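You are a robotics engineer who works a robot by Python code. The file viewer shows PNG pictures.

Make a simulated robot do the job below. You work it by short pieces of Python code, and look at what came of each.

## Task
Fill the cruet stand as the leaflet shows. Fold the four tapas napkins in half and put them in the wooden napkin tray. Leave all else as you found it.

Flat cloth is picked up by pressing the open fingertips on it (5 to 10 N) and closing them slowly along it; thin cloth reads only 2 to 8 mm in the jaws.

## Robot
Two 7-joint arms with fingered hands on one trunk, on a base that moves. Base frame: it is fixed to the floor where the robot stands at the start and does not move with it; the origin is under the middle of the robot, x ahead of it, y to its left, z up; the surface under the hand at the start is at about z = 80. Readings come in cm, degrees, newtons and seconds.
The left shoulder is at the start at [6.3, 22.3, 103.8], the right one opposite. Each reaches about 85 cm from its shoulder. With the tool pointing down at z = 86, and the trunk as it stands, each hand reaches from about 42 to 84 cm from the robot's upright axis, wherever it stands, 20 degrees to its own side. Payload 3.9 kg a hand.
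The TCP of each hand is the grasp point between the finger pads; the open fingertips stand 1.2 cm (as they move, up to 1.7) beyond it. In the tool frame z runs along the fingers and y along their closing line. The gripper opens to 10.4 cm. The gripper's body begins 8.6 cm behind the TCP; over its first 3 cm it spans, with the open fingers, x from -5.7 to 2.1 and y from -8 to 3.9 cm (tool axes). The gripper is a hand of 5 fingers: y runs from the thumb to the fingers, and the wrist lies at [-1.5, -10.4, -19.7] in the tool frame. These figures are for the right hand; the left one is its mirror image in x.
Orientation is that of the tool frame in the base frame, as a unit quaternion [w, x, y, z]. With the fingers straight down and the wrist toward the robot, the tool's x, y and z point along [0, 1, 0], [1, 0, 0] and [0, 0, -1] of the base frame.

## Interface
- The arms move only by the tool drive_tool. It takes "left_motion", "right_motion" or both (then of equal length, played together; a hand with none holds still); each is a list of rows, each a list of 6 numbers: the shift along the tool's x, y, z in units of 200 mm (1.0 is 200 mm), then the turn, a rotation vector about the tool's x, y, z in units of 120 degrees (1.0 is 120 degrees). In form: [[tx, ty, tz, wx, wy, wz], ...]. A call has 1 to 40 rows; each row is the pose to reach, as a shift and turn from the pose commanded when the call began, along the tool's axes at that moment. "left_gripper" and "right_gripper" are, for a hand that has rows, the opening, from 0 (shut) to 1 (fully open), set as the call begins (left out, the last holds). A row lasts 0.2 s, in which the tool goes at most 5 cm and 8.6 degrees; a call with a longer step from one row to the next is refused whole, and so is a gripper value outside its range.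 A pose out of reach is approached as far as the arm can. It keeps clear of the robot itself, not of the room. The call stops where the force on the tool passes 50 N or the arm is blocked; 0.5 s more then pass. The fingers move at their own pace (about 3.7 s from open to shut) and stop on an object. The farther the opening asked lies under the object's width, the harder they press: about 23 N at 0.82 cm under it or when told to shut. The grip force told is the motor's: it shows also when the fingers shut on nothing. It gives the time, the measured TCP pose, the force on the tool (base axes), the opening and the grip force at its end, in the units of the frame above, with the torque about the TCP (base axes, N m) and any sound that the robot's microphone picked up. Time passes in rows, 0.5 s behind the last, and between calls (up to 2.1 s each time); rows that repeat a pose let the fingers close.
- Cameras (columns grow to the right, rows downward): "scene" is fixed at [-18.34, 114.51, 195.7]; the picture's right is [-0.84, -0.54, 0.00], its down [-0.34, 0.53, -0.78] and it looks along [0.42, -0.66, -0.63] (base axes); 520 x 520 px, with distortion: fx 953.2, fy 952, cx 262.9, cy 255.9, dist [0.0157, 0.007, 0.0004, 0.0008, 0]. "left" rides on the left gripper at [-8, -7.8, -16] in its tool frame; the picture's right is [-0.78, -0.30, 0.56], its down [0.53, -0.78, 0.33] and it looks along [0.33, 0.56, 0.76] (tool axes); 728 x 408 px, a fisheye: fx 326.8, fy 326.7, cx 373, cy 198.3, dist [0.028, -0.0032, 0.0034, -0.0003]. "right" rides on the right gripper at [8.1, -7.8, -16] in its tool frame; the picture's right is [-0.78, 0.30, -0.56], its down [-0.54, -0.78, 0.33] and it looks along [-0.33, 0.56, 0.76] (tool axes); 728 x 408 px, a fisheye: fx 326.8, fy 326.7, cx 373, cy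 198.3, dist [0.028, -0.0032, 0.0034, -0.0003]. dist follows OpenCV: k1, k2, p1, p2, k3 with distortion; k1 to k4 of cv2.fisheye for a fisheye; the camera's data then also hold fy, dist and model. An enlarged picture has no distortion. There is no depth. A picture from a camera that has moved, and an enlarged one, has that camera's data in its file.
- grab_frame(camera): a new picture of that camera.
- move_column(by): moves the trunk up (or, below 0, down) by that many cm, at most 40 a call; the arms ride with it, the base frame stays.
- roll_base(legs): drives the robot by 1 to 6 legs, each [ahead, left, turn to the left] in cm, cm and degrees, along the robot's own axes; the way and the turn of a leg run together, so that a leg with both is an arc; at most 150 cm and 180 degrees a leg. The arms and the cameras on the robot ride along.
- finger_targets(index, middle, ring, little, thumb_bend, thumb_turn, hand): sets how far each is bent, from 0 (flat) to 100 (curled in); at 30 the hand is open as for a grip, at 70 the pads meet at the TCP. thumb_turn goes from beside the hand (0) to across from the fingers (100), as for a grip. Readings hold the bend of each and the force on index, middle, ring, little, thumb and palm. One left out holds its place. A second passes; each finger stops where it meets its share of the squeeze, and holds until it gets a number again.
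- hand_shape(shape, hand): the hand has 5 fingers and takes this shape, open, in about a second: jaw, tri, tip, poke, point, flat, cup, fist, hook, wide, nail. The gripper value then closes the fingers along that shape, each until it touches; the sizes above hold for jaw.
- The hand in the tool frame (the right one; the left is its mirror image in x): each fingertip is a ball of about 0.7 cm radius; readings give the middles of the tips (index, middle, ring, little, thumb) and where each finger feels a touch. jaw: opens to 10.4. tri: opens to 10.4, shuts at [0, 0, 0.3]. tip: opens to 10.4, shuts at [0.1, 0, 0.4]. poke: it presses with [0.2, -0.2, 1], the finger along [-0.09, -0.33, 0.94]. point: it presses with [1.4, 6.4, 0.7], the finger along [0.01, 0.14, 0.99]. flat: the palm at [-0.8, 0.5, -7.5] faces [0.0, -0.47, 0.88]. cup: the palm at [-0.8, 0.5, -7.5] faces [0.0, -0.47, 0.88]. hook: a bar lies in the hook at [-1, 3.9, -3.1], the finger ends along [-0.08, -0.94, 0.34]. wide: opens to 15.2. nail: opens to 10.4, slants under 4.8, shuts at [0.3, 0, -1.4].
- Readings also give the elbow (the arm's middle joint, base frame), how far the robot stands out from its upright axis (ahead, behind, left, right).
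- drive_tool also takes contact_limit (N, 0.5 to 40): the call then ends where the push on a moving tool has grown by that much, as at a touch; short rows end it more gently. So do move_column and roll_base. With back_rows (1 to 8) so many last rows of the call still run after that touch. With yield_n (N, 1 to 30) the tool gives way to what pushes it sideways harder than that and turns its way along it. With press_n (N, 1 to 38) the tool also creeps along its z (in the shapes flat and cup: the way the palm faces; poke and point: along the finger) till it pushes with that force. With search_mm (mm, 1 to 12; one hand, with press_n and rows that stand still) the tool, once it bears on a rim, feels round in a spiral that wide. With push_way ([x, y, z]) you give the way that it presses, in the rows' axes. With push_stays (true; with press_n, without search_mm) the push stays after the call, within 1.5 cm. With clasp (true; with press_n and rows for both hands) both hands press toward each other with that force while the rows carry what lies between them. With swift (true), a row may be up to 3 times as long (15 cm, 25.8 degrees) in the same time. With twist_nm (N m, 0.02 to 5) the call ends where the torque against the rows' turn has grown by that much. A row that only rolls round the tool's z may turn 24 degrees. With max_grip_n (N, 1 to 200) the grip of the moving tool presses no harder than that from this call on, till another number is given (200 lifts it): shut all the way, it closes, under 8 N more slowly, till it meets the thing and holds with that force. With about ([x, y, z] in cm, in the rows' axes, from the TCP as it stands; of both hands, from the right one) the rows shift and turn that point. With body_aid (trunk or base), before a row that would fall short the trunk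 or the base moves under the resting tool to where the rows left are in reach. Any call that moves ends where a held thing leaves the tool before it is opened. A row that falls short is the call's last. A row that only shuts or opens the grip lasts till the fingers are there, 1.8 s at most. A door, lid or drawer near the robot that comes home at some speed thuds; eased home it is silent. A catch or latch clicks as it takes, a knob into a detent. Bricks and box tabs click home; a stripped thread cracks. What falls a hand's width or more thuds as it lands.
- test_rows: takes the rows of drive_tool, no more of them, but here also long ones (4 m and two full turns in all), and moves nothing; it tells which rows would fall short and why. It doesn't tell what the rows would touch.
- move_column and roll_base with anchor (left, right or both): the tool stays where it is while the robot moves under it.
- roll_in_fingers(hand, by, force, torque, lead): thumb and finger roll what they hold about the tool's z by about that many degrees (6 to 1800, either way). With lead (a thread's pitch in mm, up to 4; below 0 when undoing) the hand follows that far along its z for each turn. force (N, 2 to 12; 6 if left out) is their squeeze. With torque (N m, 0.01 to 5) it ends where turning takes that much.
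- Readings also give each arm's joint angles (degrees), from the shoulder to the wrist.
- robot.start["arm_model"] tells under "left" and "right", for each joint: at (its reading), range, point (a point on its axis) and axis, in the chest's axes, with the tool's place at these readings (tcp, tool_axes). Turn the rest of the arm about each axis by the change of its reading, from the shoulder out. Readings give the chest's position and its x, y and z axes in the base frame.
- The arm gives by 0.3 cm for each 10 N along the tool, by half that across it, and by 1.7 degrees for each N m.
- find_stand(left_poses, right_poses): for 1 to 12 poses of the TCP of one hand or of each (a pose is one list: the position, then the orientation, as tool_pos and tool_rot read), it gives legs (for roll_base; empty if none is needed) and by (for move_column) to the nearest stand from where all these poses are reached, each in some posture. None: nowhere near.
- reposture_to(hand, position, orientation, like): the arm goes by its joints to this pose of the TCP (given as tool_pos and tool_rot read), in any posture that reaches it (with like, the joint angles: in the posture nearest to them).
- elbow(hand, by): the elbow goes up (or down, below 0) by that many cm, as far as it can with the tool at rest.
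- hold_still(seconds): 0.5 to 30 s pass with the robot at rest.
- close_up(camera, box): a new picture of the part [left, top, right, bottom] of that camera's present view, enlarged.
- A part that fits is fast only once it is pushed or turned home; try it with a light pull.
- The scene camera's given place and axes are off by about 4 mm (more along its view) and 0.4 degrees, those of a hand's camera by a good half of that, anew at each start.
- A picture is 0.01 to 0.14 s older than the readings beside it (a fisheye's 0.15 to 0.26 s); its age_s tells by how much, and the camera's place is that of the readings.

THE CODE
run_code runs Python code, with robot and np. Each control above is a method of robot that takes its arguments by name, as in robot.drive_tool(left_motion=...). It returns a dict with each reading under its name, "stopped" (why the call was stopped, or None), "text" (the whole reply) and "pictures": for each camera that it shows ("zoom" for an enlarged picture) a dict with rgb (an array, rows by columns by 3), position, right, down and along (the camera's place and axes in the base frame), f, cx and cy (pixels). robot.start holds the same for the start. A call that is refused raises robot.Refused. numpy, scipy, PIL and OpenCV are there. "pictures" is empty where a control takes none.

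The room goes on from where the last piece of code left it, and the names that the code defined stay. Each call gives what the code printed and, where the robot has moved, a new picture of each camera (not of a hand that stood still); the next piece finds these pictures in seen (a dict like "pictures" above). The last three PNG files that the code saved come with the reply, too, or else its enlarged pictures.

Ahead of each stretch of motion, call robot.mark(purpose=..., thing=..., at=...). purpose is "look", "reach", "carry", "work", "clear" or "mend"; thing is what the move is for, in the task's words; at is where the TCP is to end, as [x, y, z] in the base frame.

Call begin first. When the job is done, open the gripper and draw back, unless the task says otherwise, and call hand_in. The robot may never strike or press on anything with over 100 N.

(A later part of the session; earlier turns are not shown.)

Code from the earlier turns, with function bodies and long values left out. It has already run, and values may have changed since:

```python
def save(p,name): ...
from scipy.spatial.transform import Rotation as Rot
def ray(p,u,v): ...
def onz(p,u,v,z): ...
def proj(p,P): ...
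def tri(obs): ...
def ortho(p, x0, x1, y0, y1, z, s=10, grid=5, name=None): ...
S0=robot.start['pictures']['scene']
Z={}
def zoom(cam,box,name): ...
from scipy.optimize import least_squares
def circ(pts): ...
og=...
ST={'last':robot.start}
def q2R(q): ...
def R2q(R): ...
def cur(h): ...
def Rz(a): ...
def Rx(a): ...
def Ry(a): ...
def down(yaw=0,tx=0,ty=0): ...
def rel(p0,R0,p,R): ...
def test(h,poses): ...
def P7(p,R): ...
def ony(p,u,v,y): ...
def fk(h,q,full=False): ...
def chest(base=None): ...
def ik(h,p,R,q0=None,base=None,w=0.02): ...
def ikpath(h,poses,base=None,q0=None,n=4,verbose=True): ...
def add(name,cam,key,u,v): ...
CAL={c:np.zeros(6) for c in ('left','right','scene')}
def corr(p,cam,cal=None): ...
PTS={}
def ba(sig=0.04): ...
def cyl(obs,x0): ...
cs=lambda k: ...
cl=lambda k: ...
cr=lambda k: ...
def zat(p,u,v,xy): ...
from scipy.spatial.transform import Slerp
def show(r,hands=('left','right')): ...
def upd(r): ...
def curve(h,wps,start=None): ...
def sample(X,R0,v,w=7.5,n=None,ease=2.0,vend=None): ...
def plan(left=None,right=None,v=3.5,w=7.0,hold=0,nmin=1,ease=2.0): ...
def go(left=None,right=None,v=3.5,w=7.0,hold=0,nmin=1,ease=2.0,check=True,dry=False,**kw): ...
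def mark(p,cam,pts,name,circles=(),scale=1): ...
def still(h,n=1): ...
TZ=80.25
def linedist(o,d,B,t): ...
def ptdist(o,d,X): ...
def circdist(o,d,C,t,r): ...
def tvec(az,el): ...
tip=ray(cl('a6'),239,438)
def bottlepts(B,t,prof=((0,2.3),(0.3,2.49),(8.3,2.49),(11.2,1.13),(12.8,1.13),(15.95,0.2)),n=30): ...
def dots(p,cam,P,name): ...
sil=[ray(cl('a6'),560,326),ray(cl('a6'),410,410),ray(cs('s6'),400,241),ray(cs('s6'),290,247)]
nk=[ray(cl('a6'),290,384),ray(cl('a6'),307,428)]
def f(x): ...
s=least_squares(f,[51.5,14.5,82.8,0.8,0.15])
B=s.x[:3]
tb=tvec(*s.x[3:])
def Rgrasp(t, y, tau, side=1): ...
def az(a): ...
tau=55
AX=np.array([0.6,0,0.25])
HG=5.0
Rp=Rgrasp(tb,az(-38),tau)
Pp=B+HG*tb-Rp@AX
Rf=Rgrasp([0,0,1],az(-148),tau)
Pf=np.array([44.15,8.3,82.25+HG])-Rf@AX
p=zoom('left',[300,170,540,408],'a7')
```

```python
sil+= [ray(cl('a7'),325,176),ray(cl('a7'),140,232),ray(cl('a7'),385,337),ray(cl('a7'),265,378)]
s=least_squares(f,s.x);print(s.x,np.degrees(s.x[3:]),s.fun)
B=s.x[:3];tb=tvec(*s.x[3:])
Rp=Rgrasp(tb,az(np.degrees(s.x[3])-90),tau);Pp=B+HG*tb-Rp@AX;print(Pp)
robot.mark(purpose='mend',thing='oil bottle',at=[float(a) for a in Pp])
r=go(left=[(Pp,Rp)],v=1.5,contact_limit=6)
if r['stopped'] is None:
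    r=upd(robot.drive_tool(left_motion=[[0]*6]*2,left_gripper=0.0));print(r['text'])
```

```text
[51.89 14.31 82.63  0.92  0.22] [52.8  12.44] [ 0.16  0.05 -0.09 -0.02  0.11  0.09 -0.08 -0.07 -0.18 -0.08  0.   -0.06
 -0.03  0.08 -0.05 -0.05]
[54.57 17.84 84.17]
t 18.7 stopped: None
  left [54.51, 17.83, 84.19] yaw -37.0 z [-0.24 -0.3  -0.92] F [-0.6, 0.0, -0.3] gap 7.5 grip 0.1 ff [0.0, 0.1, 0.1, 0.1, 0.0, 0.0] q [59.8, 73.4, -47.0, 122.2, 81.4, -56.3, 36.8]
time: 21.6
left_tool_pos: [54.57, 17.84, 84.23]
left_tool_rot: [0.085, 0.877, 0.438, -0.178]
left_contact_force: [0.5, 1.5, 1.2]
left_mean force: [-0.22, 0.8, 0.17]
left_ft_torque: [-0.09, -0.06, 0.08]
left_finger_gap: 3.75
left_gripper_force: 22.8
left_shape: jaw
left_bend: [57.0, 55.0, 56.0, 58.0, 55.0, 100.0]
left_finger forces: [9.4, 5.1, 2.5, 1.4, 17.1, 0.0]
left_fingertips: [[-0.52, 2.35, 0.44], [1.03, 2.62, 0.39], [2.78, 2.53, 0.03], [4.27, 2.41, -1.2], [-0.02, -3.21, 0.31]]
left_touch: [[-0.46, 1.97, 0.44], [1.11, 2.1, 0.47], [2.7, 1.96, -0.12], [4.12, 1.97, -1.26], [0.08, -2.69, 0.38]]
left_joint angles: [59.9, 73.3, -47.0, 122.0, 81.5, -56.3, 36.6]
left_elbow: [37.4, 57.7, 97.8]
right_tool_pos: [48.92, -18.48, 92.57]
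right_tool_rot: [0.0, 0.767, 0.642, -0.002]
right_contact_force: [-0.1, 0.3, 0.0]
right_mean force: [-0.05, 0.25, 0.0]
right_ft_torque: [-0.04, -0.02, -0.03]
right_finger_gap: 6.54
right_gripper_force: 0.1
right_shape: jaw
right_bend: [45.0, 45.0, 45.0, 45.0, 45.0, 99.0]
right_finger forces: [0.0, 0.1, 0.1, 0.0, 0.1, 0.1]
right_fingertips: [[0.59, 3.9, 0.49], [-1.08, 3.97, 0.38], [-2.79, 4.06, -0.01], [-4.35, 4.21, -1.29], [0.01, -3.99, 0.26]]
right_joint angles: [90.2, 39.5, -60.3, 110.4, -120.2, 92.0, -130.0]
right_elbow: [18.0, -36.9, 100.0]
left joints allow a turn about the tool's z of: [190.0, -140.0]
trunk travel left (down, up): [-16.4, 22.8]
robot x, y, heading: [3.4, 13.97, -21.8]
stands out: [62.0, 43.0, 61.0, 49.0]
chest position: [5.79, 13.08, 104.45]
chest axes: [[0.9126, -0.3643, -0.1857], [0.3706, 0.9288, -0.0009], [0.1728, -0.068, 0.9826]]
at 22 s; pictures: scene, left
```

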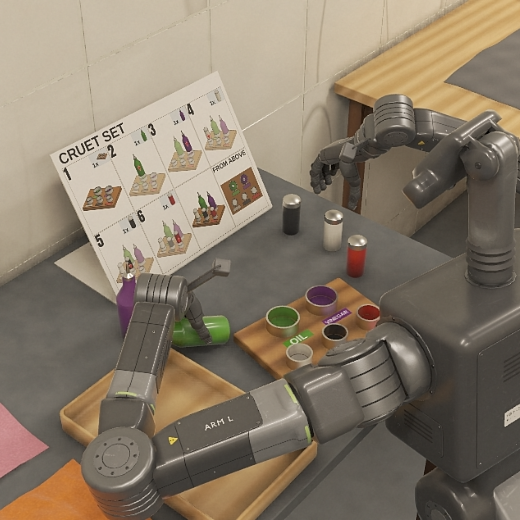

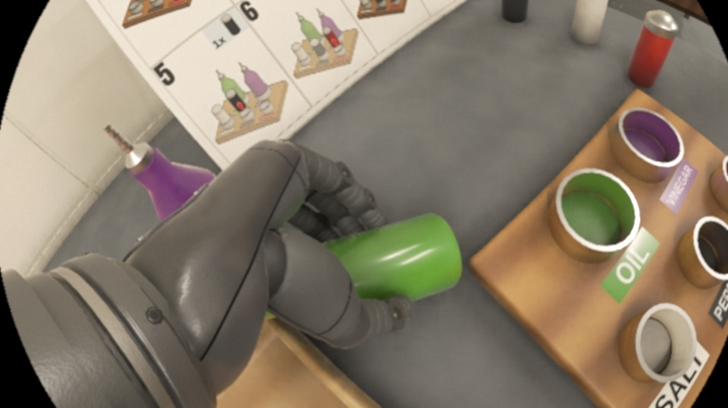

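```python
def handpts(h,gap=7.5):
    g=gap/2+0.7
    P=[]
    for x in (2.0,-1.5,-5.5):
        for y,z in ((g+0.7,0.5),(g+2.0,-3),(g+1.6,-5.5),(3.9,-8.6),(0,-12),(-6,-9),(-7,-12)):
            P.append((x if z<0 or x>-5 else -5,y,z if not(x<-5 and z>0) else -0.8))
    P+=[(0,-g-0.7,0.5),(1,-g-1.5,-3),(2,-g-1.5,-6),(-1,-g-1.5,-5)]
    for d in ((0,0,0),(2.5,0,0),(-2.5,0,0),(0,2.5,0),(0,-2.5,0),(0,0,2),(0,0,-3.5)): P.append(np.array([8.1,-7.8,-16])+d)
    for d in ((4.5,0,0),(-4.5,0,0),(0,4.5,0),(0,-4.5,0),(0,0,4.5),(0,0,-4.5)): P.append(np.array([-1.5,-10.4,-19.7])+d)
    P=np.array(P,float)
    if h=='left':P[:,0]*=-1
    return P
def bdist(P,xy,z0):
    h=P[:,2]-z0;r=np.interp(h,[0,8.3,11.2,13,14,16,16.01,40],[2.49,2.49,1.13,1.1,.3,.3,0,-24]);return (np.linalg.norm(P[:,:2]-xy,axis=1)-r).min()
p0,R0=cur('left')
Rf=Rgrasp([0,0,1],az(-148),tau);AX=np.array([0.6,-0.35,0.25]);Pf=np.array([44.13,8.27,82.25+HG])-Rf@AX
sl=Slerp([0,1],Rot.from_matrix([R0,Rf]));M=lambda t:sl(t).as_matrix()
wp=[(p0+[-0.3,-0.3,3],M(0.03)),([52,15.5,91],M(0.25)),([48,12,92.5],M(0.65)),(Pf+[0.3,0.2,4.3],M(0.97)),(Pf+[0,0,3.4],Rf)]
X,R0=curve('left',wp)
for p,R in sample(X,R0,3,7,22)[::2]:
    H=handpts('left',4.7)@R.T+p;tt=R@np.array([np.sin(np.radians(tau)),0,-np.cos(np.radians(tau))]);Bp=bottlepts(p+R@AX-HG*tt,tt)
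    print(p,'hand-purple %.1f'%bdist(H,(66.5,22.2),TZ),'hand low %.1f'%H[:,2].min(),H[H[:,2].argmin()][:2],'bottle low',Bp[Bp[:,2].argmin()],'b-p %.1f'%bdist(Bp,(66.5,22.2),TZ))
go(left=wp,v=2.5,w=6,dry=True)
```

```text
[54.51 17.78 84.98] hand-purple 1.7 hand low 83.8 [60.49 19.4 ] bottle low [52.21 15.02 81.08] b-p 4.1
[53.77 17.07 88.74] hand-purple 4.6 hand low 87.9 [51.02 19.54] bottle low [51.49 14.69 84.58] b-p 4.9
[52.71 16.13 90.4 ] hand-purple 7.8 hand low 89.2 [50.56 18.99] bottle low [50.27 14.66 85.87] b-p 5.3
[51.67 15.21 91.21] hand-purple 10.9 hand low 89.7 [50.23 18.35] bottle low [49.65 14.23 86.34] b-p 6.2
[50.68 14.32 91.79] hand-purple 14.0 hand low 90.1 [50.03 17.63] bottle low [48.92 13.58 86.62] b-p 9.8
[49.7  13.45 92.21] hand-purple 15.9 hand low 90.4 [49.87 16.78] bottle low [48.63 13.01 86.83] b-p 12.5
[48.66 12.56 92.46] hand-purple 16.6 hand low 90.7 [49.66 15.78] bottle low [48.39 12.24 86.97] b-p 14.8
[47.5  11.59 92.48] hand-purple 17.5 hand low 91.0 [49.26 14.57] bottle low [48.01 11.5  87.  ] b-p 17.1
[46.13 10.48 92.27] hand-purple 18.8 hand low 91.1 [48.57 13.11] bottle low [47.46 10.47 86.93] b-p 19.3
[44.74  9.4  91.77] hand-purple 20.2 hand low 90.4 [41.17  7.46] bottle low [46.87  9.23 86.71] b-p 20.5
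[43.68  8.64 90.8 ] hand-purple 21.2 hand low 88.9 [40.1  7.2] bottle low [46.47  8.3  86.08] b-p 21.3
24 rows every row is in reach
left fingertips at the last pose, as now bent (base frame): [[41.4, 7.4, 89.4], [41.8, 6.4, 90.8], [42.2, 5.9, 92.4], [42.1, 6.0, 94.3], [46.3, 10.1, 89.9]]
at 22 s; pictures: scene
```

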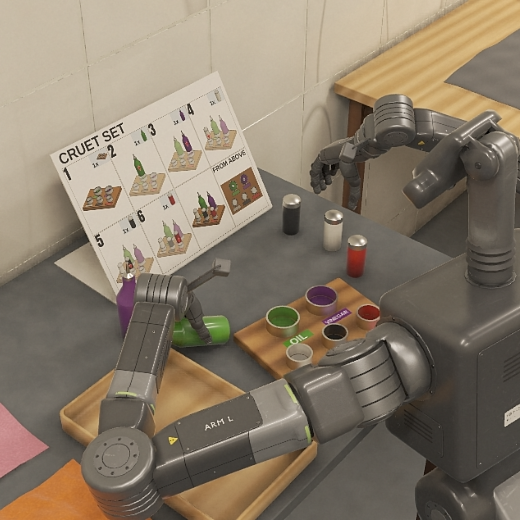

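```python
robot.mark(purpose='carry',thing='oil bottle',at=[float(a) for a in Pf])
r=go(left=wp,v=2.5,w=6,hold=1,check=False)
print(r['left_fingertips'],r.get('left_touch'),r['left_ft_torque'])
p=zoom('left',[320,130,580,390],'a8')
p=zoom('scene',[225,225,345,345],'s8')
```

```text
t 27.0 stopped: None
  left [43.47, 8.56, 90.13] yaw -148.0 z [ 0.44 -0.69 -0.57] F [-1.5, 0.8, -3.1] gap 3.63 grip 23.0 ff [10.7, 5.8, 3.4, 1.8, 21.8, 0.0] q [55.1, 67.2, -41.2, 136.8, 104.3, -45.9, -90.9]
[[-0.67, 2.44, 0.42], [1.03, 2.62, 0.39], [2.68, 2.42, 0.04], [4.2, 2.49, -1.2], [-0.02, -3.21, 0.31]] [[-0.56, 2.06, 0.46], [1.1, 2.14, 0.41], [2.63, 2.08, -0.09], [3.97, 2.02, -1.23], [0.12, -2.73, 0.4]] [-0.06, -0.04, 0.2]
at 27 s; pictures: scene, left, a8.png, s8.png
```

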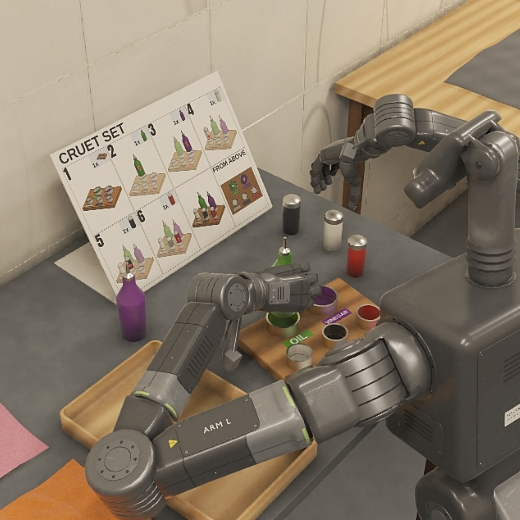

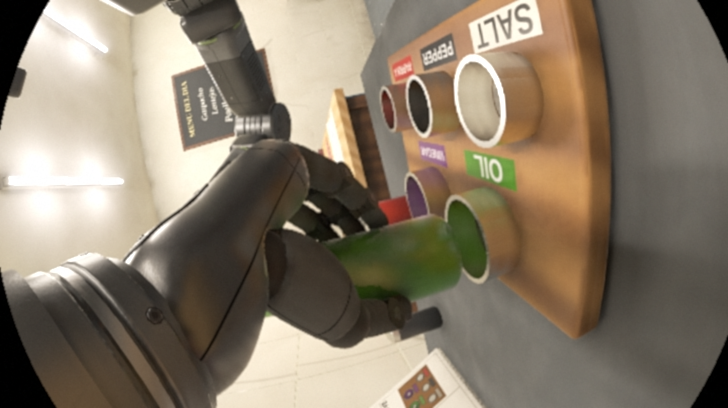

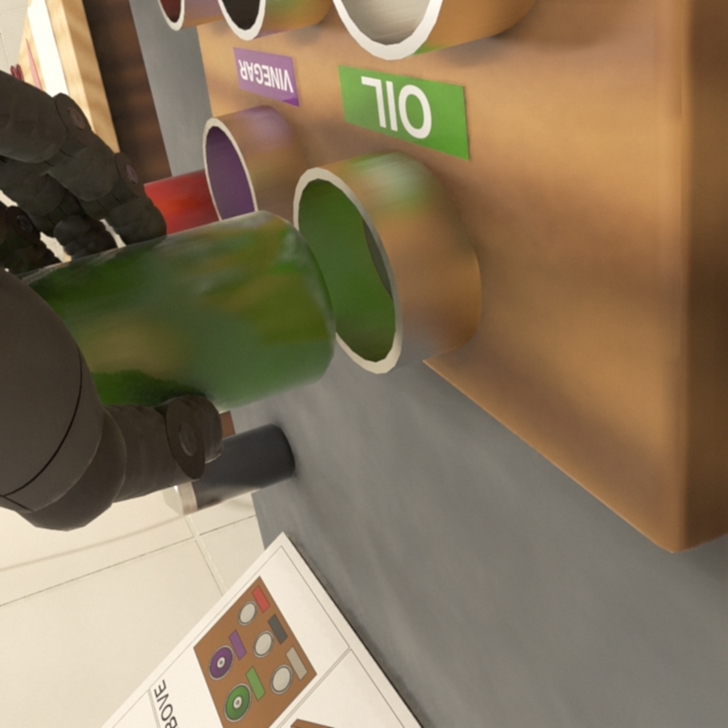

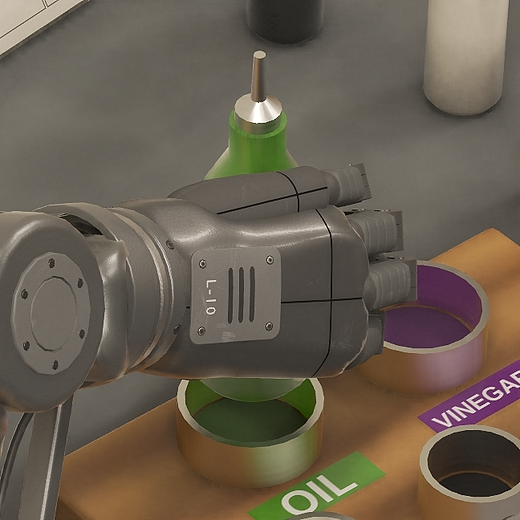

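```python
add('oilNR','left','a8',338,65);add('oilFR','left','a8',344,122);add('oilNL','left','a8',464,86);add('oilFL','left','a8',469,159)
import io,contextlib
def qba():
    with contextlib.redirect_stdout(io.StringIO()): s=ba()
    print('ba rms %.2f max %.2f'%(np.sqrt(np.mean(s.fun**2)),np.abs(s.fun).max()),CAL,'ztop',PTS['oilFL'][2],'table',PTS['leaf'][2])
qba()
p=zoom('left',[400,180,510,310],'a9')
p=zoom('scene',[258,290,308,340],'s9')
rimL=[(294,215),(300,180),(318,167),(350,187),(385,238),(401,295),(401,345),(380,373),(350,358)]
rimS=[(177,400),(183,426),(215,446),(255,451),(300,439),(324,405)]
def fitring(obs,x0):
    rs=[ray(p,u,v) for p,u,v in obs]
    def f(x):
        out=[]
        for o,d in rs:
            a=np.linspace(0,2*np.pi,720);C=np.c_[x[0]+x[3]*np.cos(a),x[1]+x[3]*np.sin(a),np.full(720,x[2])]
            dist=np.linalg.norm(np.cross(C-o,d),axis=1).min();sg=np.sign(circdist(o,d,x[:3],np.array([0,0,1.]),x[3]));out.append(dist*sg)
        return out
    s=least_squares(f,x0,diff_step=1e-4);return s.x,np.round(s.fun,2)
print(fitring([(cl('a8'),u,v) for u,v in rimL]+[(cs('s8'),u,v) for u,v in rimS]+[(cl('g'),u,v) for u,v in og],[44.1,8.3,84.5,2.95]))
```

```text
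ba rms 0.68 max 2.71 {'left': array([ 0.02,  0.01,  0.02,  0.16, -0.06,  0.03]), 'right': array([-0.32, -0.07,  0.1 , -0.13, -0.01, -0.05]), 'scene': array([ 0.21, -0.01, -0.33,  0.39,  0.16, -0.51])} ztop 82.32335054639498 table 80.23141438991499
(array([43.98,  8.42, 84.45,  2.99]), array([ 0.02,  0.02,  0.02, -0.02,  0.03, -0.03, -0.1 , -0.07,  0.03,
       -0.01,  0.18,  0.13,  0.06,  0.04, -0.05, -0.09,  0.02,  0.05,
       -0.01,  0.01,  0.03,  0.01, -0.05, -0.02, -0.05, -0.  , -0.1 ]))
at 27 s; pictures: a9.png, s9.png
```

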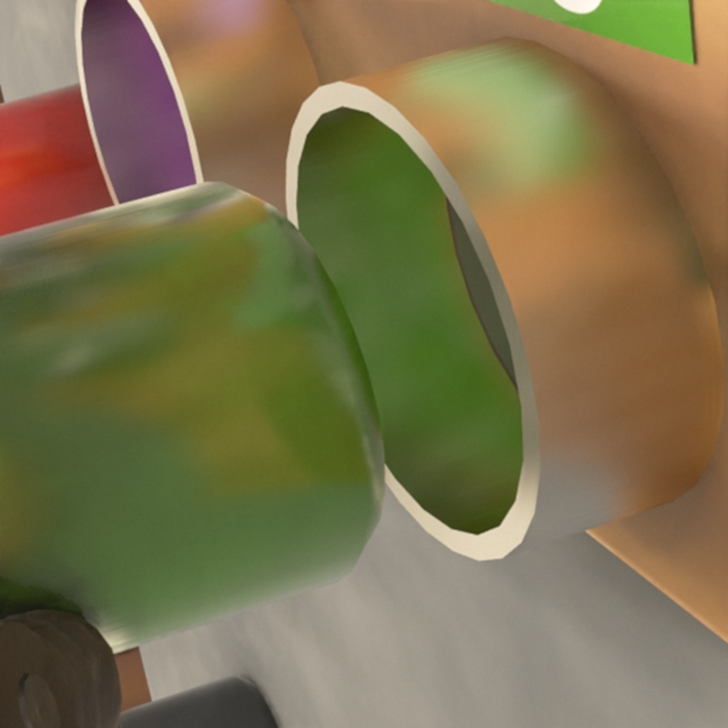

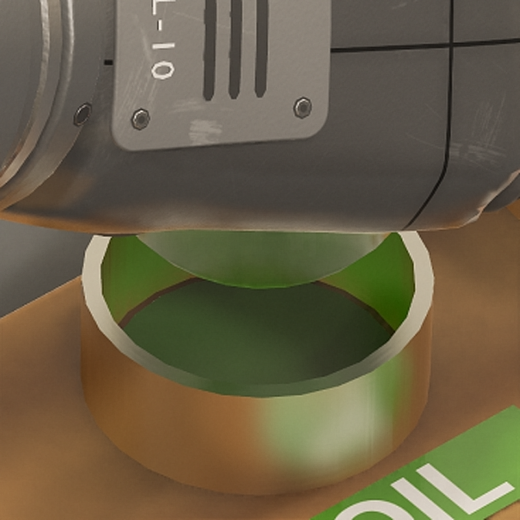

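```python
def raysdf(o,d,B,t,r,H,e):
    s0=np.dot(B+t*H/2-o,d);ss=s0+np.linspace(-9,9,1801);X=o+ss[:,None]*d-B
    h=X@t;rho=np.linalg.norm(X-h[:,None]*t,axis=1)
    a=rho-(r-e);b=np.maximum(e-h,h-(H-e))
    return (np.hypot(np.maximum(a,0),np.maximum(b,0))+np.minimum(np.maximum(a,b),0)-e).min()
def fitbody(sil,pts,x0,r=2.49,H=8.6,e=0.35,prior=None):
    rs=[ray(*q) for q in sil];ps=[(ray(p,u,v),h) for p,u,v,h in pts]
    def T(x): t=np.array([x[3],x[4],1.]);return t/np.linalg.norm(t)
    def f(x):
        t=T(x);out=[raysdf(o,d,x[:3],t,r,H,e) for o,d in rs]
        for (o,d),h in ps: out+=list(np.cross(x[:3]+h*t-o,d))
        if prior is not None: out+=list(prior(x[:3],t))
        return out
    s=least_squares(f,x0,x_scale=[1,1,1,.1,.1]);return s.x[:3],T(s.x),np.round(s.fun,2)
def fitring2(obs,x0,r,zw=1.0):
    rs=[ray(p,u,v) for p,u,v in obs];a=np.linspace(0,2*np.pi,1440)
    def f(x):
        C=np.c_[x[0]+r*np.cos(a),x[1]+r*np.sin(a),np.full(len(a),x[2])]
        return [np.linalg.norm(np.cross(C-o,d),axis=1).min()*np.sign(circdist(o,d,x[:3],np.array([0,0,1.]),r)) for o,d in rs]+[zw*(x[2]-x0[2])]
    s=least_squares(f,x0,diff_step=1e-4);return s.x,np.round(s.fun,2)
rim=[(cl('a9'),u,v) for u,v in [(286,180),(302,104),(340,82),(385,97),(445,163),(500,272),(534,385),(537,495),(520,545),(484,561),(430,540)]]+[(cs('s9'),u,v) for u,v in [(81,277),(92,322),(155,377),(258,397),(360,374),(424,320),(435,278)]]
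RG,res=fitring2(rim,[44,8.3,84.5],2.96,0.3);print(RG,res)
sil=[(cl('a9'),u,v) for u,v in [(0,236),(100,209),(200,182),(280,212),(335,290),(372,385),(384,470),(370,545),(340,579),(240,612),(135,648)]]+[(cl('a8'),20,273),(cl('a8'),100,252)]+[(cs('s9'),u,v) for u,v in [(140,240),(200,277),(265,289),(330,275),(385,240)]]
Bb,tt,res=fitbody(sil,[(cs('s8'),260,54,15.95),(cs('s8'),259,98,13.8)],[44.1,8.3,85.3,0,0]);print(Bb,tt,res)
```

```text
[43.95  8.51 84.56] [-0.02  0.01  0.02  0.05  0.04  0.01  0.01 -0.02 -0.02 -0.05  0.01  0.01
  0.03  0.02 -0.05 -0.09 -0.04  0.    0.02]
[44.25  7.88 85.85] [-0.01  0.03  1.  ] [ 0.02  0.02  0.02  0.02  0.05  0.06  0.04 -0.02 -0.    0.    0.02  0.06
  0.04  0.01 -0.02 -0.01 -0.07 -0.08 -0.02 -0.02  0.01 -0.01 -0.02  0.01]
at 27 s; pictures: none, as the robot has not moved
```

```python
def align(h,Bb,tt,target):
    p0,R0=cur(h);ax=np.cross(tt,[0,0,1.]);Rc=Rot.from_rotvec(ax/max(np.linalg.norm(ax),1e-9)*np.arcsin(np.linalg.norm(ax))).as_matrix()
    return np.array(target)+Rc@(p0-Bb),Rc@R0
p0,R0=cur('left');BT=R0.T@(Bb-p0);TT=R0.T@tt
p1,R1=align('left',Bb,tt,[RG[0],RG[1],84.85])
r=go(left=[(p1,R1)],v=1.0,hold=1,check=False)
p0,R0=cur('left');print(p0+R0@BT,R0@TT)
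p=zoom('left',[400,180,510,310],'a9');dots(p,'left',bottlepts(p0+R0@BT,R0@TT,prof=((0,2.2),(0.35,2.49))),'a9.png')
p=zoom('scene',[258,290,308,340],'s9')
```

```text
t 28.2 stopped: None
  left [43.24, 9.01, 89.18] yaw -148.1 z [ 0.43 -0.68 -0.6 ] F [-1.7, 0.7, -3.5] gap 3.63 grip 23.0 ff [10.8, 6.0, 3.6, 1.8, 21.8, 0.0] q [54.8, 67.6, -41.8, 137.0, 103.8, -46.9, -90.5]
[43.96  8.46 84.88] [-0.  0.  1.]
at 28 s; pictures: scene, left, a9.png, s9.png
```

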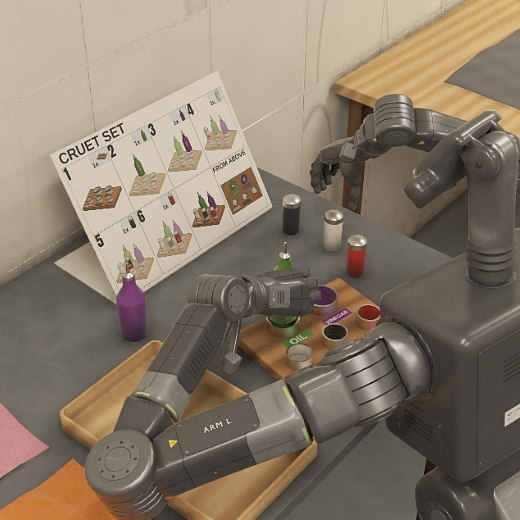

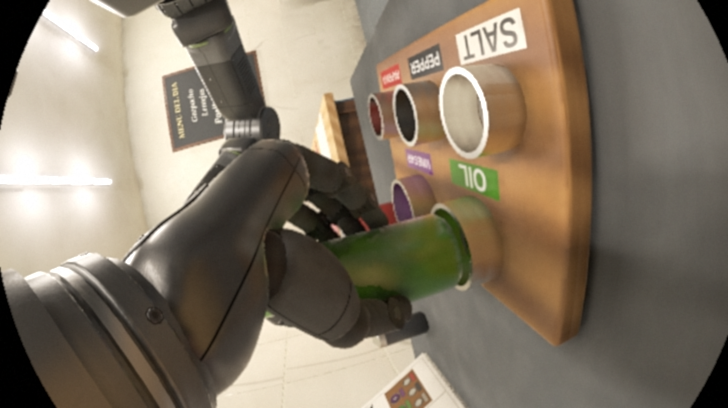

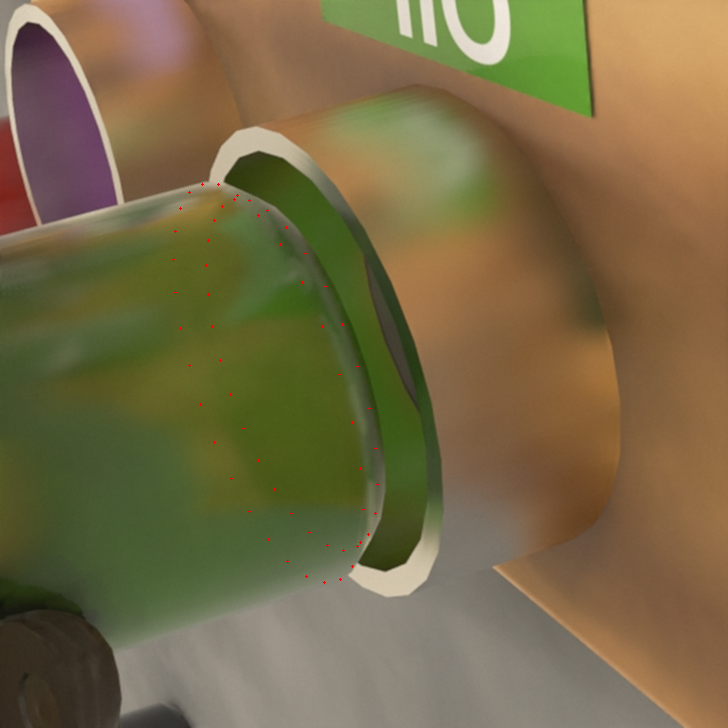

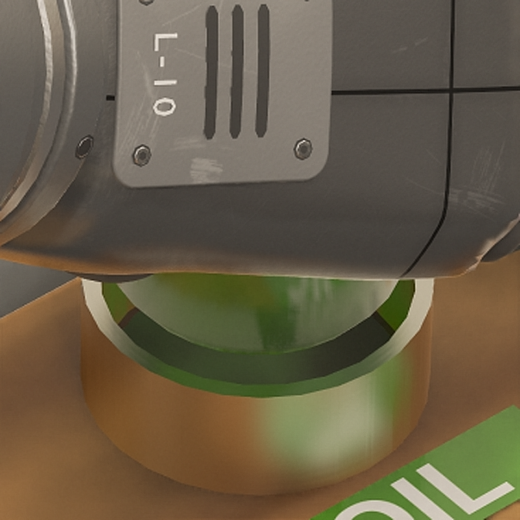

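```python
p0,R0=cur('left')
r=go(left=[(p0+[0,0.03,-2.9],R0)],v=0.45,ease=1,check=False,contact_limit=5)
p0,R0=cur('left');print(p0+R0@BT,R0@TT)
p=zoom('left',[370,180,510,320],'a9')
```

```text
t 30.5 stopped: stopped in row 8 (left hand): the force on the tool changed by as much as was asked; the commanded pose now lies on the row's line, as far along as the tool got
  left [43.24, 9.1, 86.73] yaw -148.1 z [ 0.43 -0.68 -0.6 ] F [-1.6, 0.6, -2.6] gap 3.63 grip 22.8 ff [10.7, 6.0, 3.7, 2.1, 22.5, 0.1] q [50.6, 67.9, -43.1, 136.4, 102.1, -44.4, -94.0]
[43.97  8.55 82.43] [-0.  0.  1.]
at 30 s; pictures: scene, left, a9.png
```

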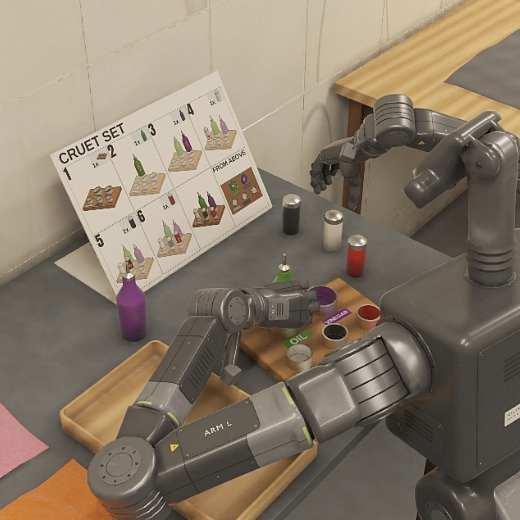

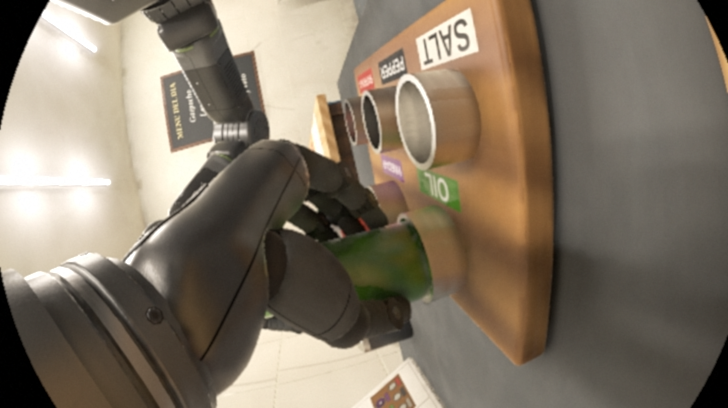

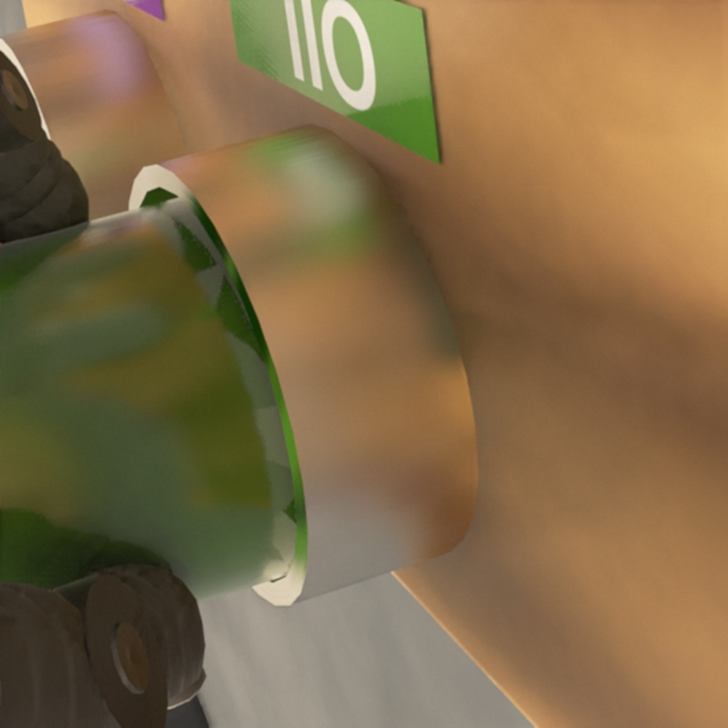

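```python
TL=tri([(corr(S0,'scene'),50,155),(corr(Z['L6'],'left'),117,186)]);print('leaflet top left',TL)
LR=onz(corr(S0,'scene'),273,208,TZ);print(LR)
nL=np.cross(TL[0]-PTS['leaf'],LR-PTS['leaf']);nL/=np.linalg.norm(nL);nL*=-np.sign(nL[0]);print(nL)
PURP=PTS['ptip'][:2];print(PURP)
tauR=62;AXR=np.array([-0.3,0,0.25]);HR=6.8
def seg(a,b,n=12): return a+(b-a)*np.linspace(0,1,n)[:,None]
for A in (80,90,100):
    Rv=Rgrasp([0,0,1],az(A-90),tauR);Pv=np.r_[PURP,TZ+HR]-Rv@AXR
    o=ikpath('right',[([56,-8,95],Rgrasp([0,0,1],az(A-90),30)),(Pv-7*Rv[:,2],Rv),(Pv,Rv),(Pv+[0,0,6],Rv)])
    H=handpts('right',7.5)@Rv.T+Pv
    print(A,'leaflet',((H-PTS['leaf'])@nL).min(),'oil-hand',bdist(H,(44,8.4),82.4),'oil-forearm axis',[round(bdist(seg(q[2][3],q[2][5]),(44,8.4),82.4),1) for q in o],'low',H[:,2].min())
Rv2=Rgrasp([0,0,1],az(-20),tauR);Pv2=np.array([41.15,-0.15,82.4+HR])-Rv2@AXR
ikpath('right',[(Pv2+[0,0,4],Rv2),(Pv2,Rv2)],q0=o[-1][0]);H=handpts('right',7.5)@Rv2.T+Pv2;print(bdist(H,(44,8.4),82.4),H[:,2].min(),H[H[:,2]<89.5])
```

```text
leaflet top left (array([ 87.18,  16.08, 106.62]), [0.03015824306870498, 0.03015824306870109])
[ 65.82 -23.23  80.25]
[-0.86  0.14  0.49]
[66.24 22.29]
r [56. -8. 95.] err 0.0 [  84.   28.  -53.   98. -115.   76. -121.] elbow [ 22. -33.  96.] wrist [ 44. -17. 111.]
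r [65.15 16.12 90.72] err 0.0 [  70.   -3.  -55.   77. -131.   45. -108.] elbow [ 29. -17.  88.] wrist [52.  0. 99.]
r [66.23 22.21 87.43] err 0.0 [  68.  -12.  -58.   67. -137.   39. -107.] elbow [ 29. -12.  88.] wrist [53.  6. 95.]
r [66.23 22.21 93.43] err 0.0 [  74.  -12.  -55.   69. -136.   45. -104.] elbow [ 31. -12.  91.] wrist [ 53.   6. 101.]
80 leaflet 2.261296679718961 oil-hand 3.5360334094174983 oil-forearm axis [np.float64(38.5), np.float64(11.0), np.float64(6.0), np.float64(7.7)] low 83.39309145448823
r [56. -8. 95.] err 0.0 [  83.   27.  -51.   93. -107.   75. -135.] elbow [ 23. -32.  96.] wrist [ 46. -19. 111.]
r [66.24 16.03 90.72] err 0.0 [  73.   -6.  -51.   64. -110.   45. -134.] elbow [ 30. -15.  90.] wrist [56. -2. 99.]
r [66.24 22.21 87.43] err 0.0 [  71.  -13.  -55.   58. -114.   40. -133.] elbow [ 30. -11.  89.] wrist [56.  4. 95.]
r [66.24 22.21 93.43] err 0.0 [  77.  -13.  -53.   60. -115.   44. -126.] elbow [ 32. -12.  92.] wrist [ 56.   4. 101.]
90 leaflet 1.5280489561885822 oil-hand 7.4029570747268725 oil-forearm axis [np.float64(40.3), np.float64(14.5), np.float64(8.6), np.float64(10.1)] low 83.39309145448823
r [56. -8. 95.] err 0.0 [  83.   25.  -48.   86. -100.   77. -150.] elbow [ 24. -31.  96.] wrist [ 48. -21. 111.]
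r [67.33 16.12 90.72] err 0.0 [  78.  -13.  -45.   45.  -94.   53. -159.] elbow [ 32. -12.  93.] wrist [60. -4. 99.]
r [66.26 22.21 87.43] err 0.0 [  74.  -18.  -48.   44.  -98.   47. -158.] elbow [31. -9. 92.] wrist [59.  3. 95.]
r [66.26 22.21 93.43] err 0.0 [  80.  -17.  -48.   47.  -99.   50. -150.] elbow [ 32. -10.  94.] wrist [ 59.   3. 101.]
100 leaflet 0.986092255945082 oil-hand 11.493170092312596 oil-forearm axis [np.float64(40.8), np.float64(15.7), np.float64(10.1), np.float64(11.5)] low 83.39309145448823
r [41.12 -0.23 93.58] err 0.0 [  34.   13.  -19.  141. -138.   85. -106.] elbow [ 12. -21.  75.] wrist [ 25. -14. 102.]
r [41.12 -0.23 89.58] err 0.0 [  26.   15.  -20.  140. -140.   78. -111.] elbow [  8. -20.  74.] wrist [ 25. -14.  98.]
7.113501194011629 85.54309145448823 [[ 45.87  -2.23  88.02]
 [ 44.92  -4.86  85.54]
 [ 45.39  -7.35  86.13]
 [ 44.26  -9.28  87.31]
 [ 41.31 -11.12  88.76]
 [ 31.88  -8.07  88.95]
 [ 36.43   1.95  89.35]]
at 30 s; pictures: none, as the robot has not moved
```

```python
t=robot.test_rows(right_motion=[[0]*6]);print([k for k in t])
for tauR,HR in ((45,6.0),(35,6.0)):
  for A in (85,):
    Rv=Rgrasp([0,0,1],az(A-90),tauR);Pv=np.r_[PURP,TZ+HR]-Rv@AXR
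    Rv2=Rgrasp([0,0,1],az(-10),tauR);Pv2=np.array([41.15,-0.15,82.4+HR])-Rv2@AXR
    o=ikpath('right',[cur('right'),([56,-8,95],Rgrasp([0,0,1],az(A-90),25)),(Pv-7*Rv[:,2],Rv),(Pv,Rv),(Pv+[-1,-3,6],Rv),([57,3,93],Rv),([47,-2,93],Rv2),(Pv2+[0,0,4],Rv2),(Pv2,Rv2)],n=8)
    H=handpts('right',7.5)@Rv.T+Pv
    print(tauR,A,'leaflet',((H-PTS['leaf'])@nL).min(),'oil-hand',bdist(H,(44,8.4),82.4),'oil-forearm axis',[round(bdist(seg(q[2][3],q[2][5]),(44,8.4),82.4),1) for q in o],'low',H[:,2].min())
    H=handpts('right',7.5)@Rv2.T+Pv2;print(bdist(H,(44,8.4),82.4),H[:,2].min(),H[H[:,2]<89.5])
```

```text
['stopped', 'text', 'every row is in reach', 'right fingertips at the last pose, as now bent (base frame)', 'pictures']
r [ 48.91 -18.52  92.55] err 0.0 [  90.   39.  -61.  110. -120.   92. -130.] elbow [ 18. -37. 100.] wrist [ 38. -18. 112.]
r [56. -8. 95.] err 0.0 [  86.   27.  -54.   96. -113.   78. -128.] elbow [ 23. -32.  97.] wrist [ 45. -17. 112.]
r [65.81 17.39 91.59] err 0.0 [  82.   -8.  -59.   67. -126.   56. -116.] elbow [ 32. -15.  95.] wrist [ 54.   3. 104.]
r [66.25 22.32 86.64] err 0.0 [  78.  -15.  -63.   60. -131.   49. -115.] elbow [ 32. -11.  93.] wrist [ 55.   8. 100.]
r [65.25 19.32 92.64] err 0.0 [  83.  -10.  -60.   68. -128.   57. -113.] elbow [ 32. -14.  95.] wrist [ 54.   5. 106.]
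r [57.  3. 93.] err 0.0 [  76.   18.  -53.   98. -118.   64. -116.] elbow [ 25. -28.  92.] wrist [ 45. -11. 106.]
r [47. -2. 93.] err 0.0 [  68.   35.  -47.  123. -119.   69. -103.] elbow [ 17. -34.  90.] wrist [ 34. -15. 106.]
r [41.16 -0.12 92.79] err 0.0 [  66.   38.  -47.  135. -123.   73.  -95.] elbow [ 15. -35.  90.] wrist [ 28. -13. 106.]
r [41.16 -0.12 88.79] err 0.0 [  59.   39.  -49.  135. -128.   68.  -97.] elbow [ 13. -35.  87.] wrist [ 28. -13. 102.]
45 85 leaflet 2.262986852368186 oil-hand 7.200742976529151 oil-forearm axis [np.float64(41.0), np.float64(39.0), np.float64(14.1), np.float64(6.5), np.float64(13.4), np.float64(27.0), np.float64(32.9), np.float64(33.9), np.float64(29.9)] low 83.6690602486691
5.586655356440648 85.8190602486691 [[46.11 -1.71 87.37]
 [45.52 -5.05 85.82]
 [46.46 -7.15 87.02]
 [45.76 -8.83 88.79]
 [36.15  1.13 88.44]]
r [ 48.91 -18.52  92.55] err 0.0 [  90.   39.  -61.  110. -120.   92. -130.] elbow [ 18. -37. 100.] wrist [ 38. -18. 112.]
r [56. -8. 95.] err 0.0 [  86.   27.  -54.   96. -113.   78. -128.] elbow [ 23. -32.  97.] wrist [ 45. -17. 112.]
r [65.9  18.39 92.36] err 0.0 [  88.  -13.  -62.   63. -127.   62. -116.] elbow [ 33. -12.  98.] wrist [ 54.   7. 108.]
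r [66.25 22.39 86.63] err 0.0 [  84.  -18.  -66.   56. -132.   56. -115.] elbow [33. -9. 96.] wrist [ 55.  11. 102.]
r [65.25 19.39 92.63] err 0.0 [  88.  -13.  -63.   64. -128.   63. -115.] elbow [ 33. -12.  98.] wrist [ 54.   8. 108.]
r [57.  3. 93.] err 0.0 [  81.   16.  -57.   97. -120.   71. -115.] elbow [ 26. -28.  94.] wrist [ 45.  -9. 108.]
r [47. -2. 93.] err 0.0 [  76.   32.  -52.  122. -121.   78. -103.] elbow [ 19. -34.  93.] wrist [ 35. -13. 108.]
r [41.17 -0.05 92.78] err 0.0 [  74.   34.  -52.  134. -122.   82.  -94.] elbow [ 18. -35.  93.] wrist [ 29. -11. 108.]
r [41.17 -0.05 88.78] err 0.0 [  69.   36.  -55.  135. -129.   78.  -95.] elbow [ 17. -35.  90.] wrist [ 29. -11. 104.]
35 85 leaflet 2.771020872255971 oil-hand 10.406953199101153 oil-forearm axis [np.float64(41.0), np.float64(39.0), np.float64(14.8), np.float64(6.9), np.float64(14.1), np.float64(27.0), np.float64(32.9), np.float64(34.1), np.float64(30.1)] low 84.41430039565353
5.38984681692051 86.56430039565353 [[46.08 -1.87 87.51]
 [45.45 -5.43 86.56]
 [46.44 -7.3  88.08]
 [36.15  1.13 88.37]]
at 30 s; pictures: scene
```

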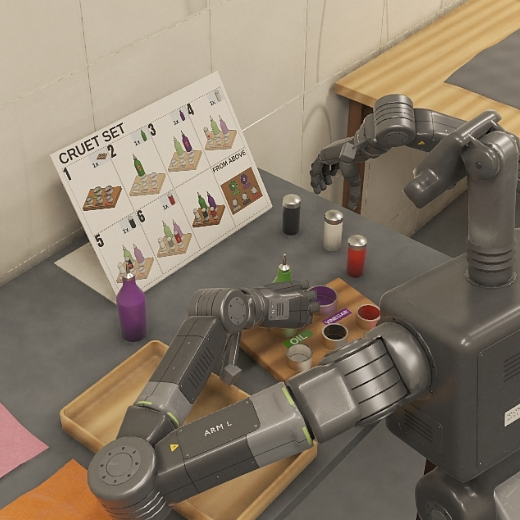

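```python
tauR,HR=45,6.0;AXR=np.array([-0.25,0,0.35])
Rv=Rgrasp([0,0,1],az(2),tauR);Pv=np.r_[PURP,TZ+HR]-Rv@AXR
robot.mark(purpose='clear',thing='oil bottle',at=[44,36,100])
r=upd(robot.drive_tool(left_motion=[[0]*6],left_gripper=0.72));show(r,['left'])
p0,R0=cur('left');Rl=down(-40);sl=Slerp([0,1],Rot.from_matrix([R0,Rl]))
wl=[(p0-4*R0[:,2],R0),(p0-8*R0[:,2]+[1.5,1,0],sl(0.04).as_matrix()),([44,24,96],sl(0.35).as_matrix()),([44,36,100],Rl)]
wr=[([53,-14,95],Rgrasp([0,0,1],az(-6),10)),([61,0,95],Rgrasp([0,0,1],az(0),35)),(Pv-9*Rv[:,2],Rv)]
X,R0=curve('left',wl)
print([round(bdist(handpts('left',7.5)@R.T+p,(44,8.45),82.4),1) for p,R in sample(X,R0,3,7,24)])
print([round((handpts('left',7.5)@R.T+p)[:,2].min(),1) for p,R in sample(X,R0,3,7,24)])
go(left=wl,right=wr,dry=True)
```

```text
t 32.9 stopped: None
  left [43.2, 9.12, 86.61] yaw -148.0 z [ 0.43 -0.68 -0.6 ] F [-1.3, 0.8, -0.3] gap 7.35 grip 0.0 ff [0.0, 0.0, 0.0, 0.1, 0.0, 0.0] q [50.4, 68.0, -43.2, 136.5, 101.8, -44.2, -94.1]
[np.float64(2.4), np.float64(2.8), np.float64(3.8), np.float64(4.8), np.float64(5.7), np.float64(5.9), np.float64(6.9), np.float64(8.0), np.float64(8.8), np.float64(9.7), np.float64(10.8), np.float64(12.0), np.float64(13.2), np.float64(14.1), np.float64(15.0), np.float64(16.3), np.float64(17.6), np.float64(18.8), np.float64(20.0), np.float64(21.1), np.float64(22.2), np.float64(23.1), np.float64(23.7), np.float64(24.0)]
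[np.float64(85.0), np.float64(86.2), np.float64(87.7), np.float64(89.2), np.float64(90.7), np.float64(92.0), np.float64(93.0), np.float64(93.6), np.float64(94.0), np.float64(94.4), np.float64(94.8), np.float64(95.2), np.float64(95.6), np.float64(96.0), np.float64(96.5), np.float64(96.9), np.float64(97.3), np.float64(97.8), np.float64(98.2), np.float64(98.6), np.float64(98.9), np.float64(99.2), np.float64(99.4), np.float64(99.5)]
21 rows every row is in reach
left fingertips at the last pose, as now bent (base frame): [[47.2, 32.6, 99.6], [48.2, 34.0, 99.6], [49.3, 35.2, 99.9], [50.3, 36.3, 101.3], [40.6, 39.0, 99.8]]
right fingertips at the last pose, as now bent (base frame): [[70.3, 16.7, 93.2], [70.5, 15.5, 92.0], [70.5, 14.1, 91.2], [70.8, 12.2, 91.0], [62.5, 16.0, 92.9]]
at 33 s; pictures: scene, left
```

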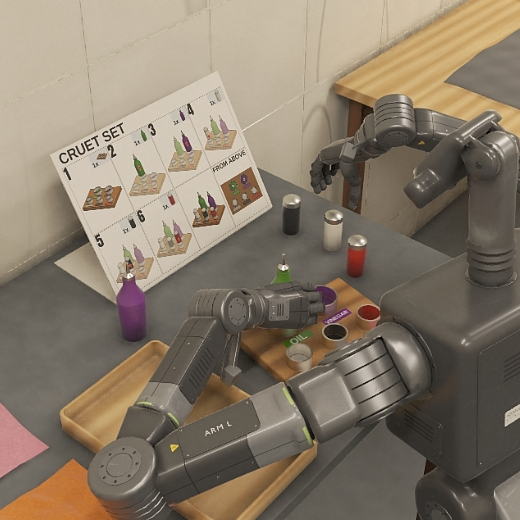

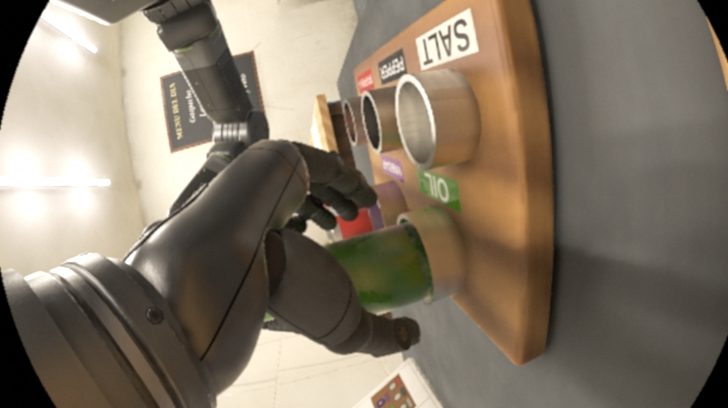

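```python
robot.mark(purpose='reach',thing='vinegar bottle',at=[float(a) for a in Pv])
r=go(left=wl,right=wr,v=3.0,w=6.5,right_gripper=0.75,check=False);print(r['right_elbow'],r['left_elbow'])
p=zoom('right',[250,170,450,370],'r10');dots(p,'right',bottlepts(np.r_[PURP,TZ],np.array([0,0,1.])),'r10.png')
```

```text
t 38.1 stopped: None
  left [44.17, 36.05, 100.04] yaw -40.1 z [-0.  0. -1.] F [-0.3, 0.4, 0.1] gap 7.35 grip 0.1 ff [0.0, 0.1, 0.1, 0.1, 0.0, 0.0] q [62.0, 132.0, -30.4, 135.4, 128.1, -53.9, -1.7]
  right [66.52, 15.89, 93.05] yaw 1.9 z [-0.02  0.7  -0.71] F [-0.1, 0.0, 0.3] gap 7.9 grip 0.0 ff [0.1, 0.0, 0.0, 0.0, 0.0, 0.0] q [90.1, -4.9, -66.8, 61.1, -105.2, 50.0, -128.5]
[32.5, -16.7, 98.7] [12.4, 61.3, 118.4]
at 38 s; pictures: scene, right, left, r10.png
```

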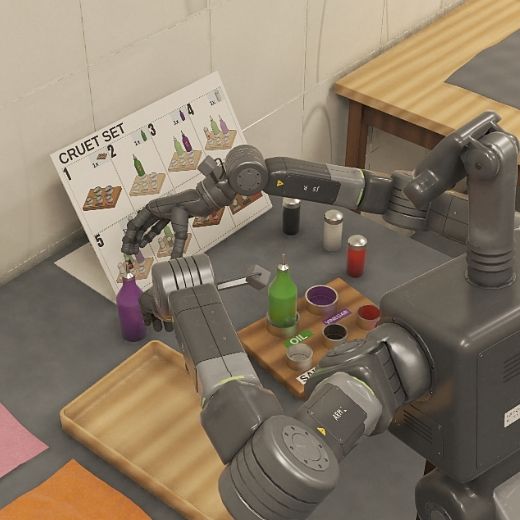

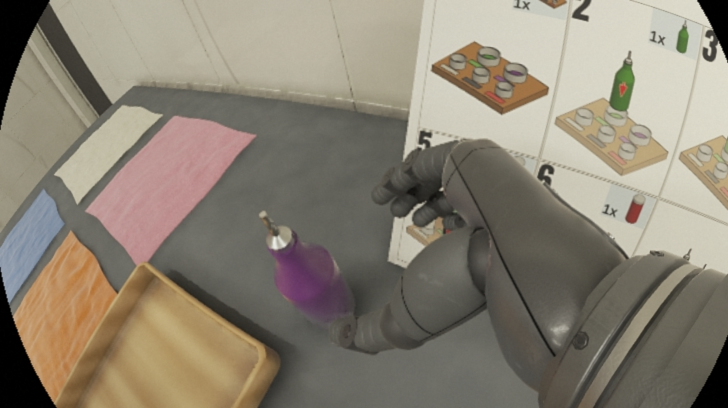

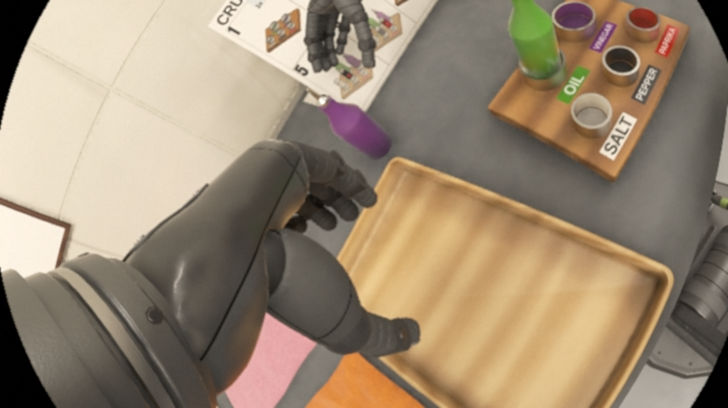

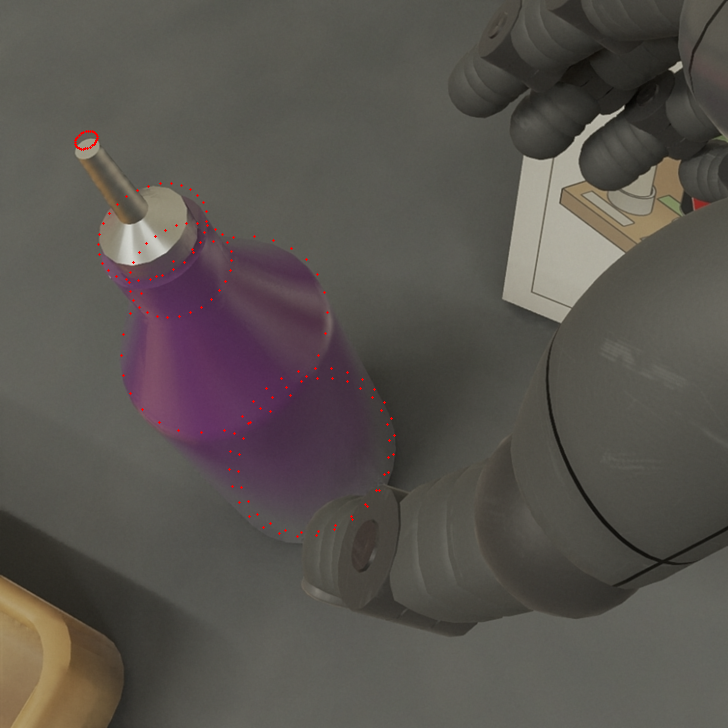

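```python
Z['R10']=seen['right'];Z['L10']=seen['left']
add('ptip','right','r10',88,150);add('leaf','right','r10',503,298);qba()
zoom('right',[20,90,270,300],'r11')
PURP=PTS['ptip'][:2];print(PURP)
Pv=np.r_[PURP,TZ+HR]-Rv@AXR
r=go(right=[(Pv,Rv)],v=1.8)
print(r['right_elbow'])
r=upd(robot.drive_tool(right_motion=[[0]*6]*2,right_gripper=0.0));show(r,['right']);print(r['right_fingertips'],r.get('right_touch'))
```

```text
ba rms 0.67 max 2.72 {'left': array([ 0.03,  0.  ,  0.03,  0.14, -0.07,  0.03]), 'right': array([-0.34, -0.11,  0.08, -0.11,  0.02, -0.13]), 'scene': array([ 0.23,  0.01, -0.18,  0.39,  0.15, -0.5 ])} ztop 82.32464302932355 table 80.26397626862631
[66.19 22.29]
t 40.0 stopped: None
  right [66.1, 22.27, 86.68] yaw 2.0 z [-0.03  0.71 -0.7 ] F [0.0, 0.0, 0.2] gap 7.9 grip 0.1 ff [0.0, 0.1, 0.0, 0.0, 0.0, 0.1] q [93.1, -10.8, -86.0, 56.2, -98.3, 34.6, -121.4]
[33.3, -13.3, 99.8]
t 42.2 stopped: None
  right [66.1, 22.32, 86.68] yaw 1.9 z [-0.03  0.71 -0.7 ] F [-0.7, 0.6, 0.2] gap 3.78 grip 23.1 ff [11.6, 6.7, 2.4, 0.0, 21.6, 0.0] q [93.1, -10.9, -86.0, 56.1, -98.3, 34.6, -121.6]
[[0.58, 2.69, 0.37], [-1.08, 2.84, 0.37], [-2.78, 2.23, -0.05], [-4.28, 2.3, -1.21], [0.04, -3.06, 0.3]] [[0.48, 2.22, 0.23], [-1.17, 2.34, 0.33], [-2.56, 1.75, 0.29], None, [0.07, -2.64, 0.25]]
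at 42 s; pictures: scene, right, r11.png
```

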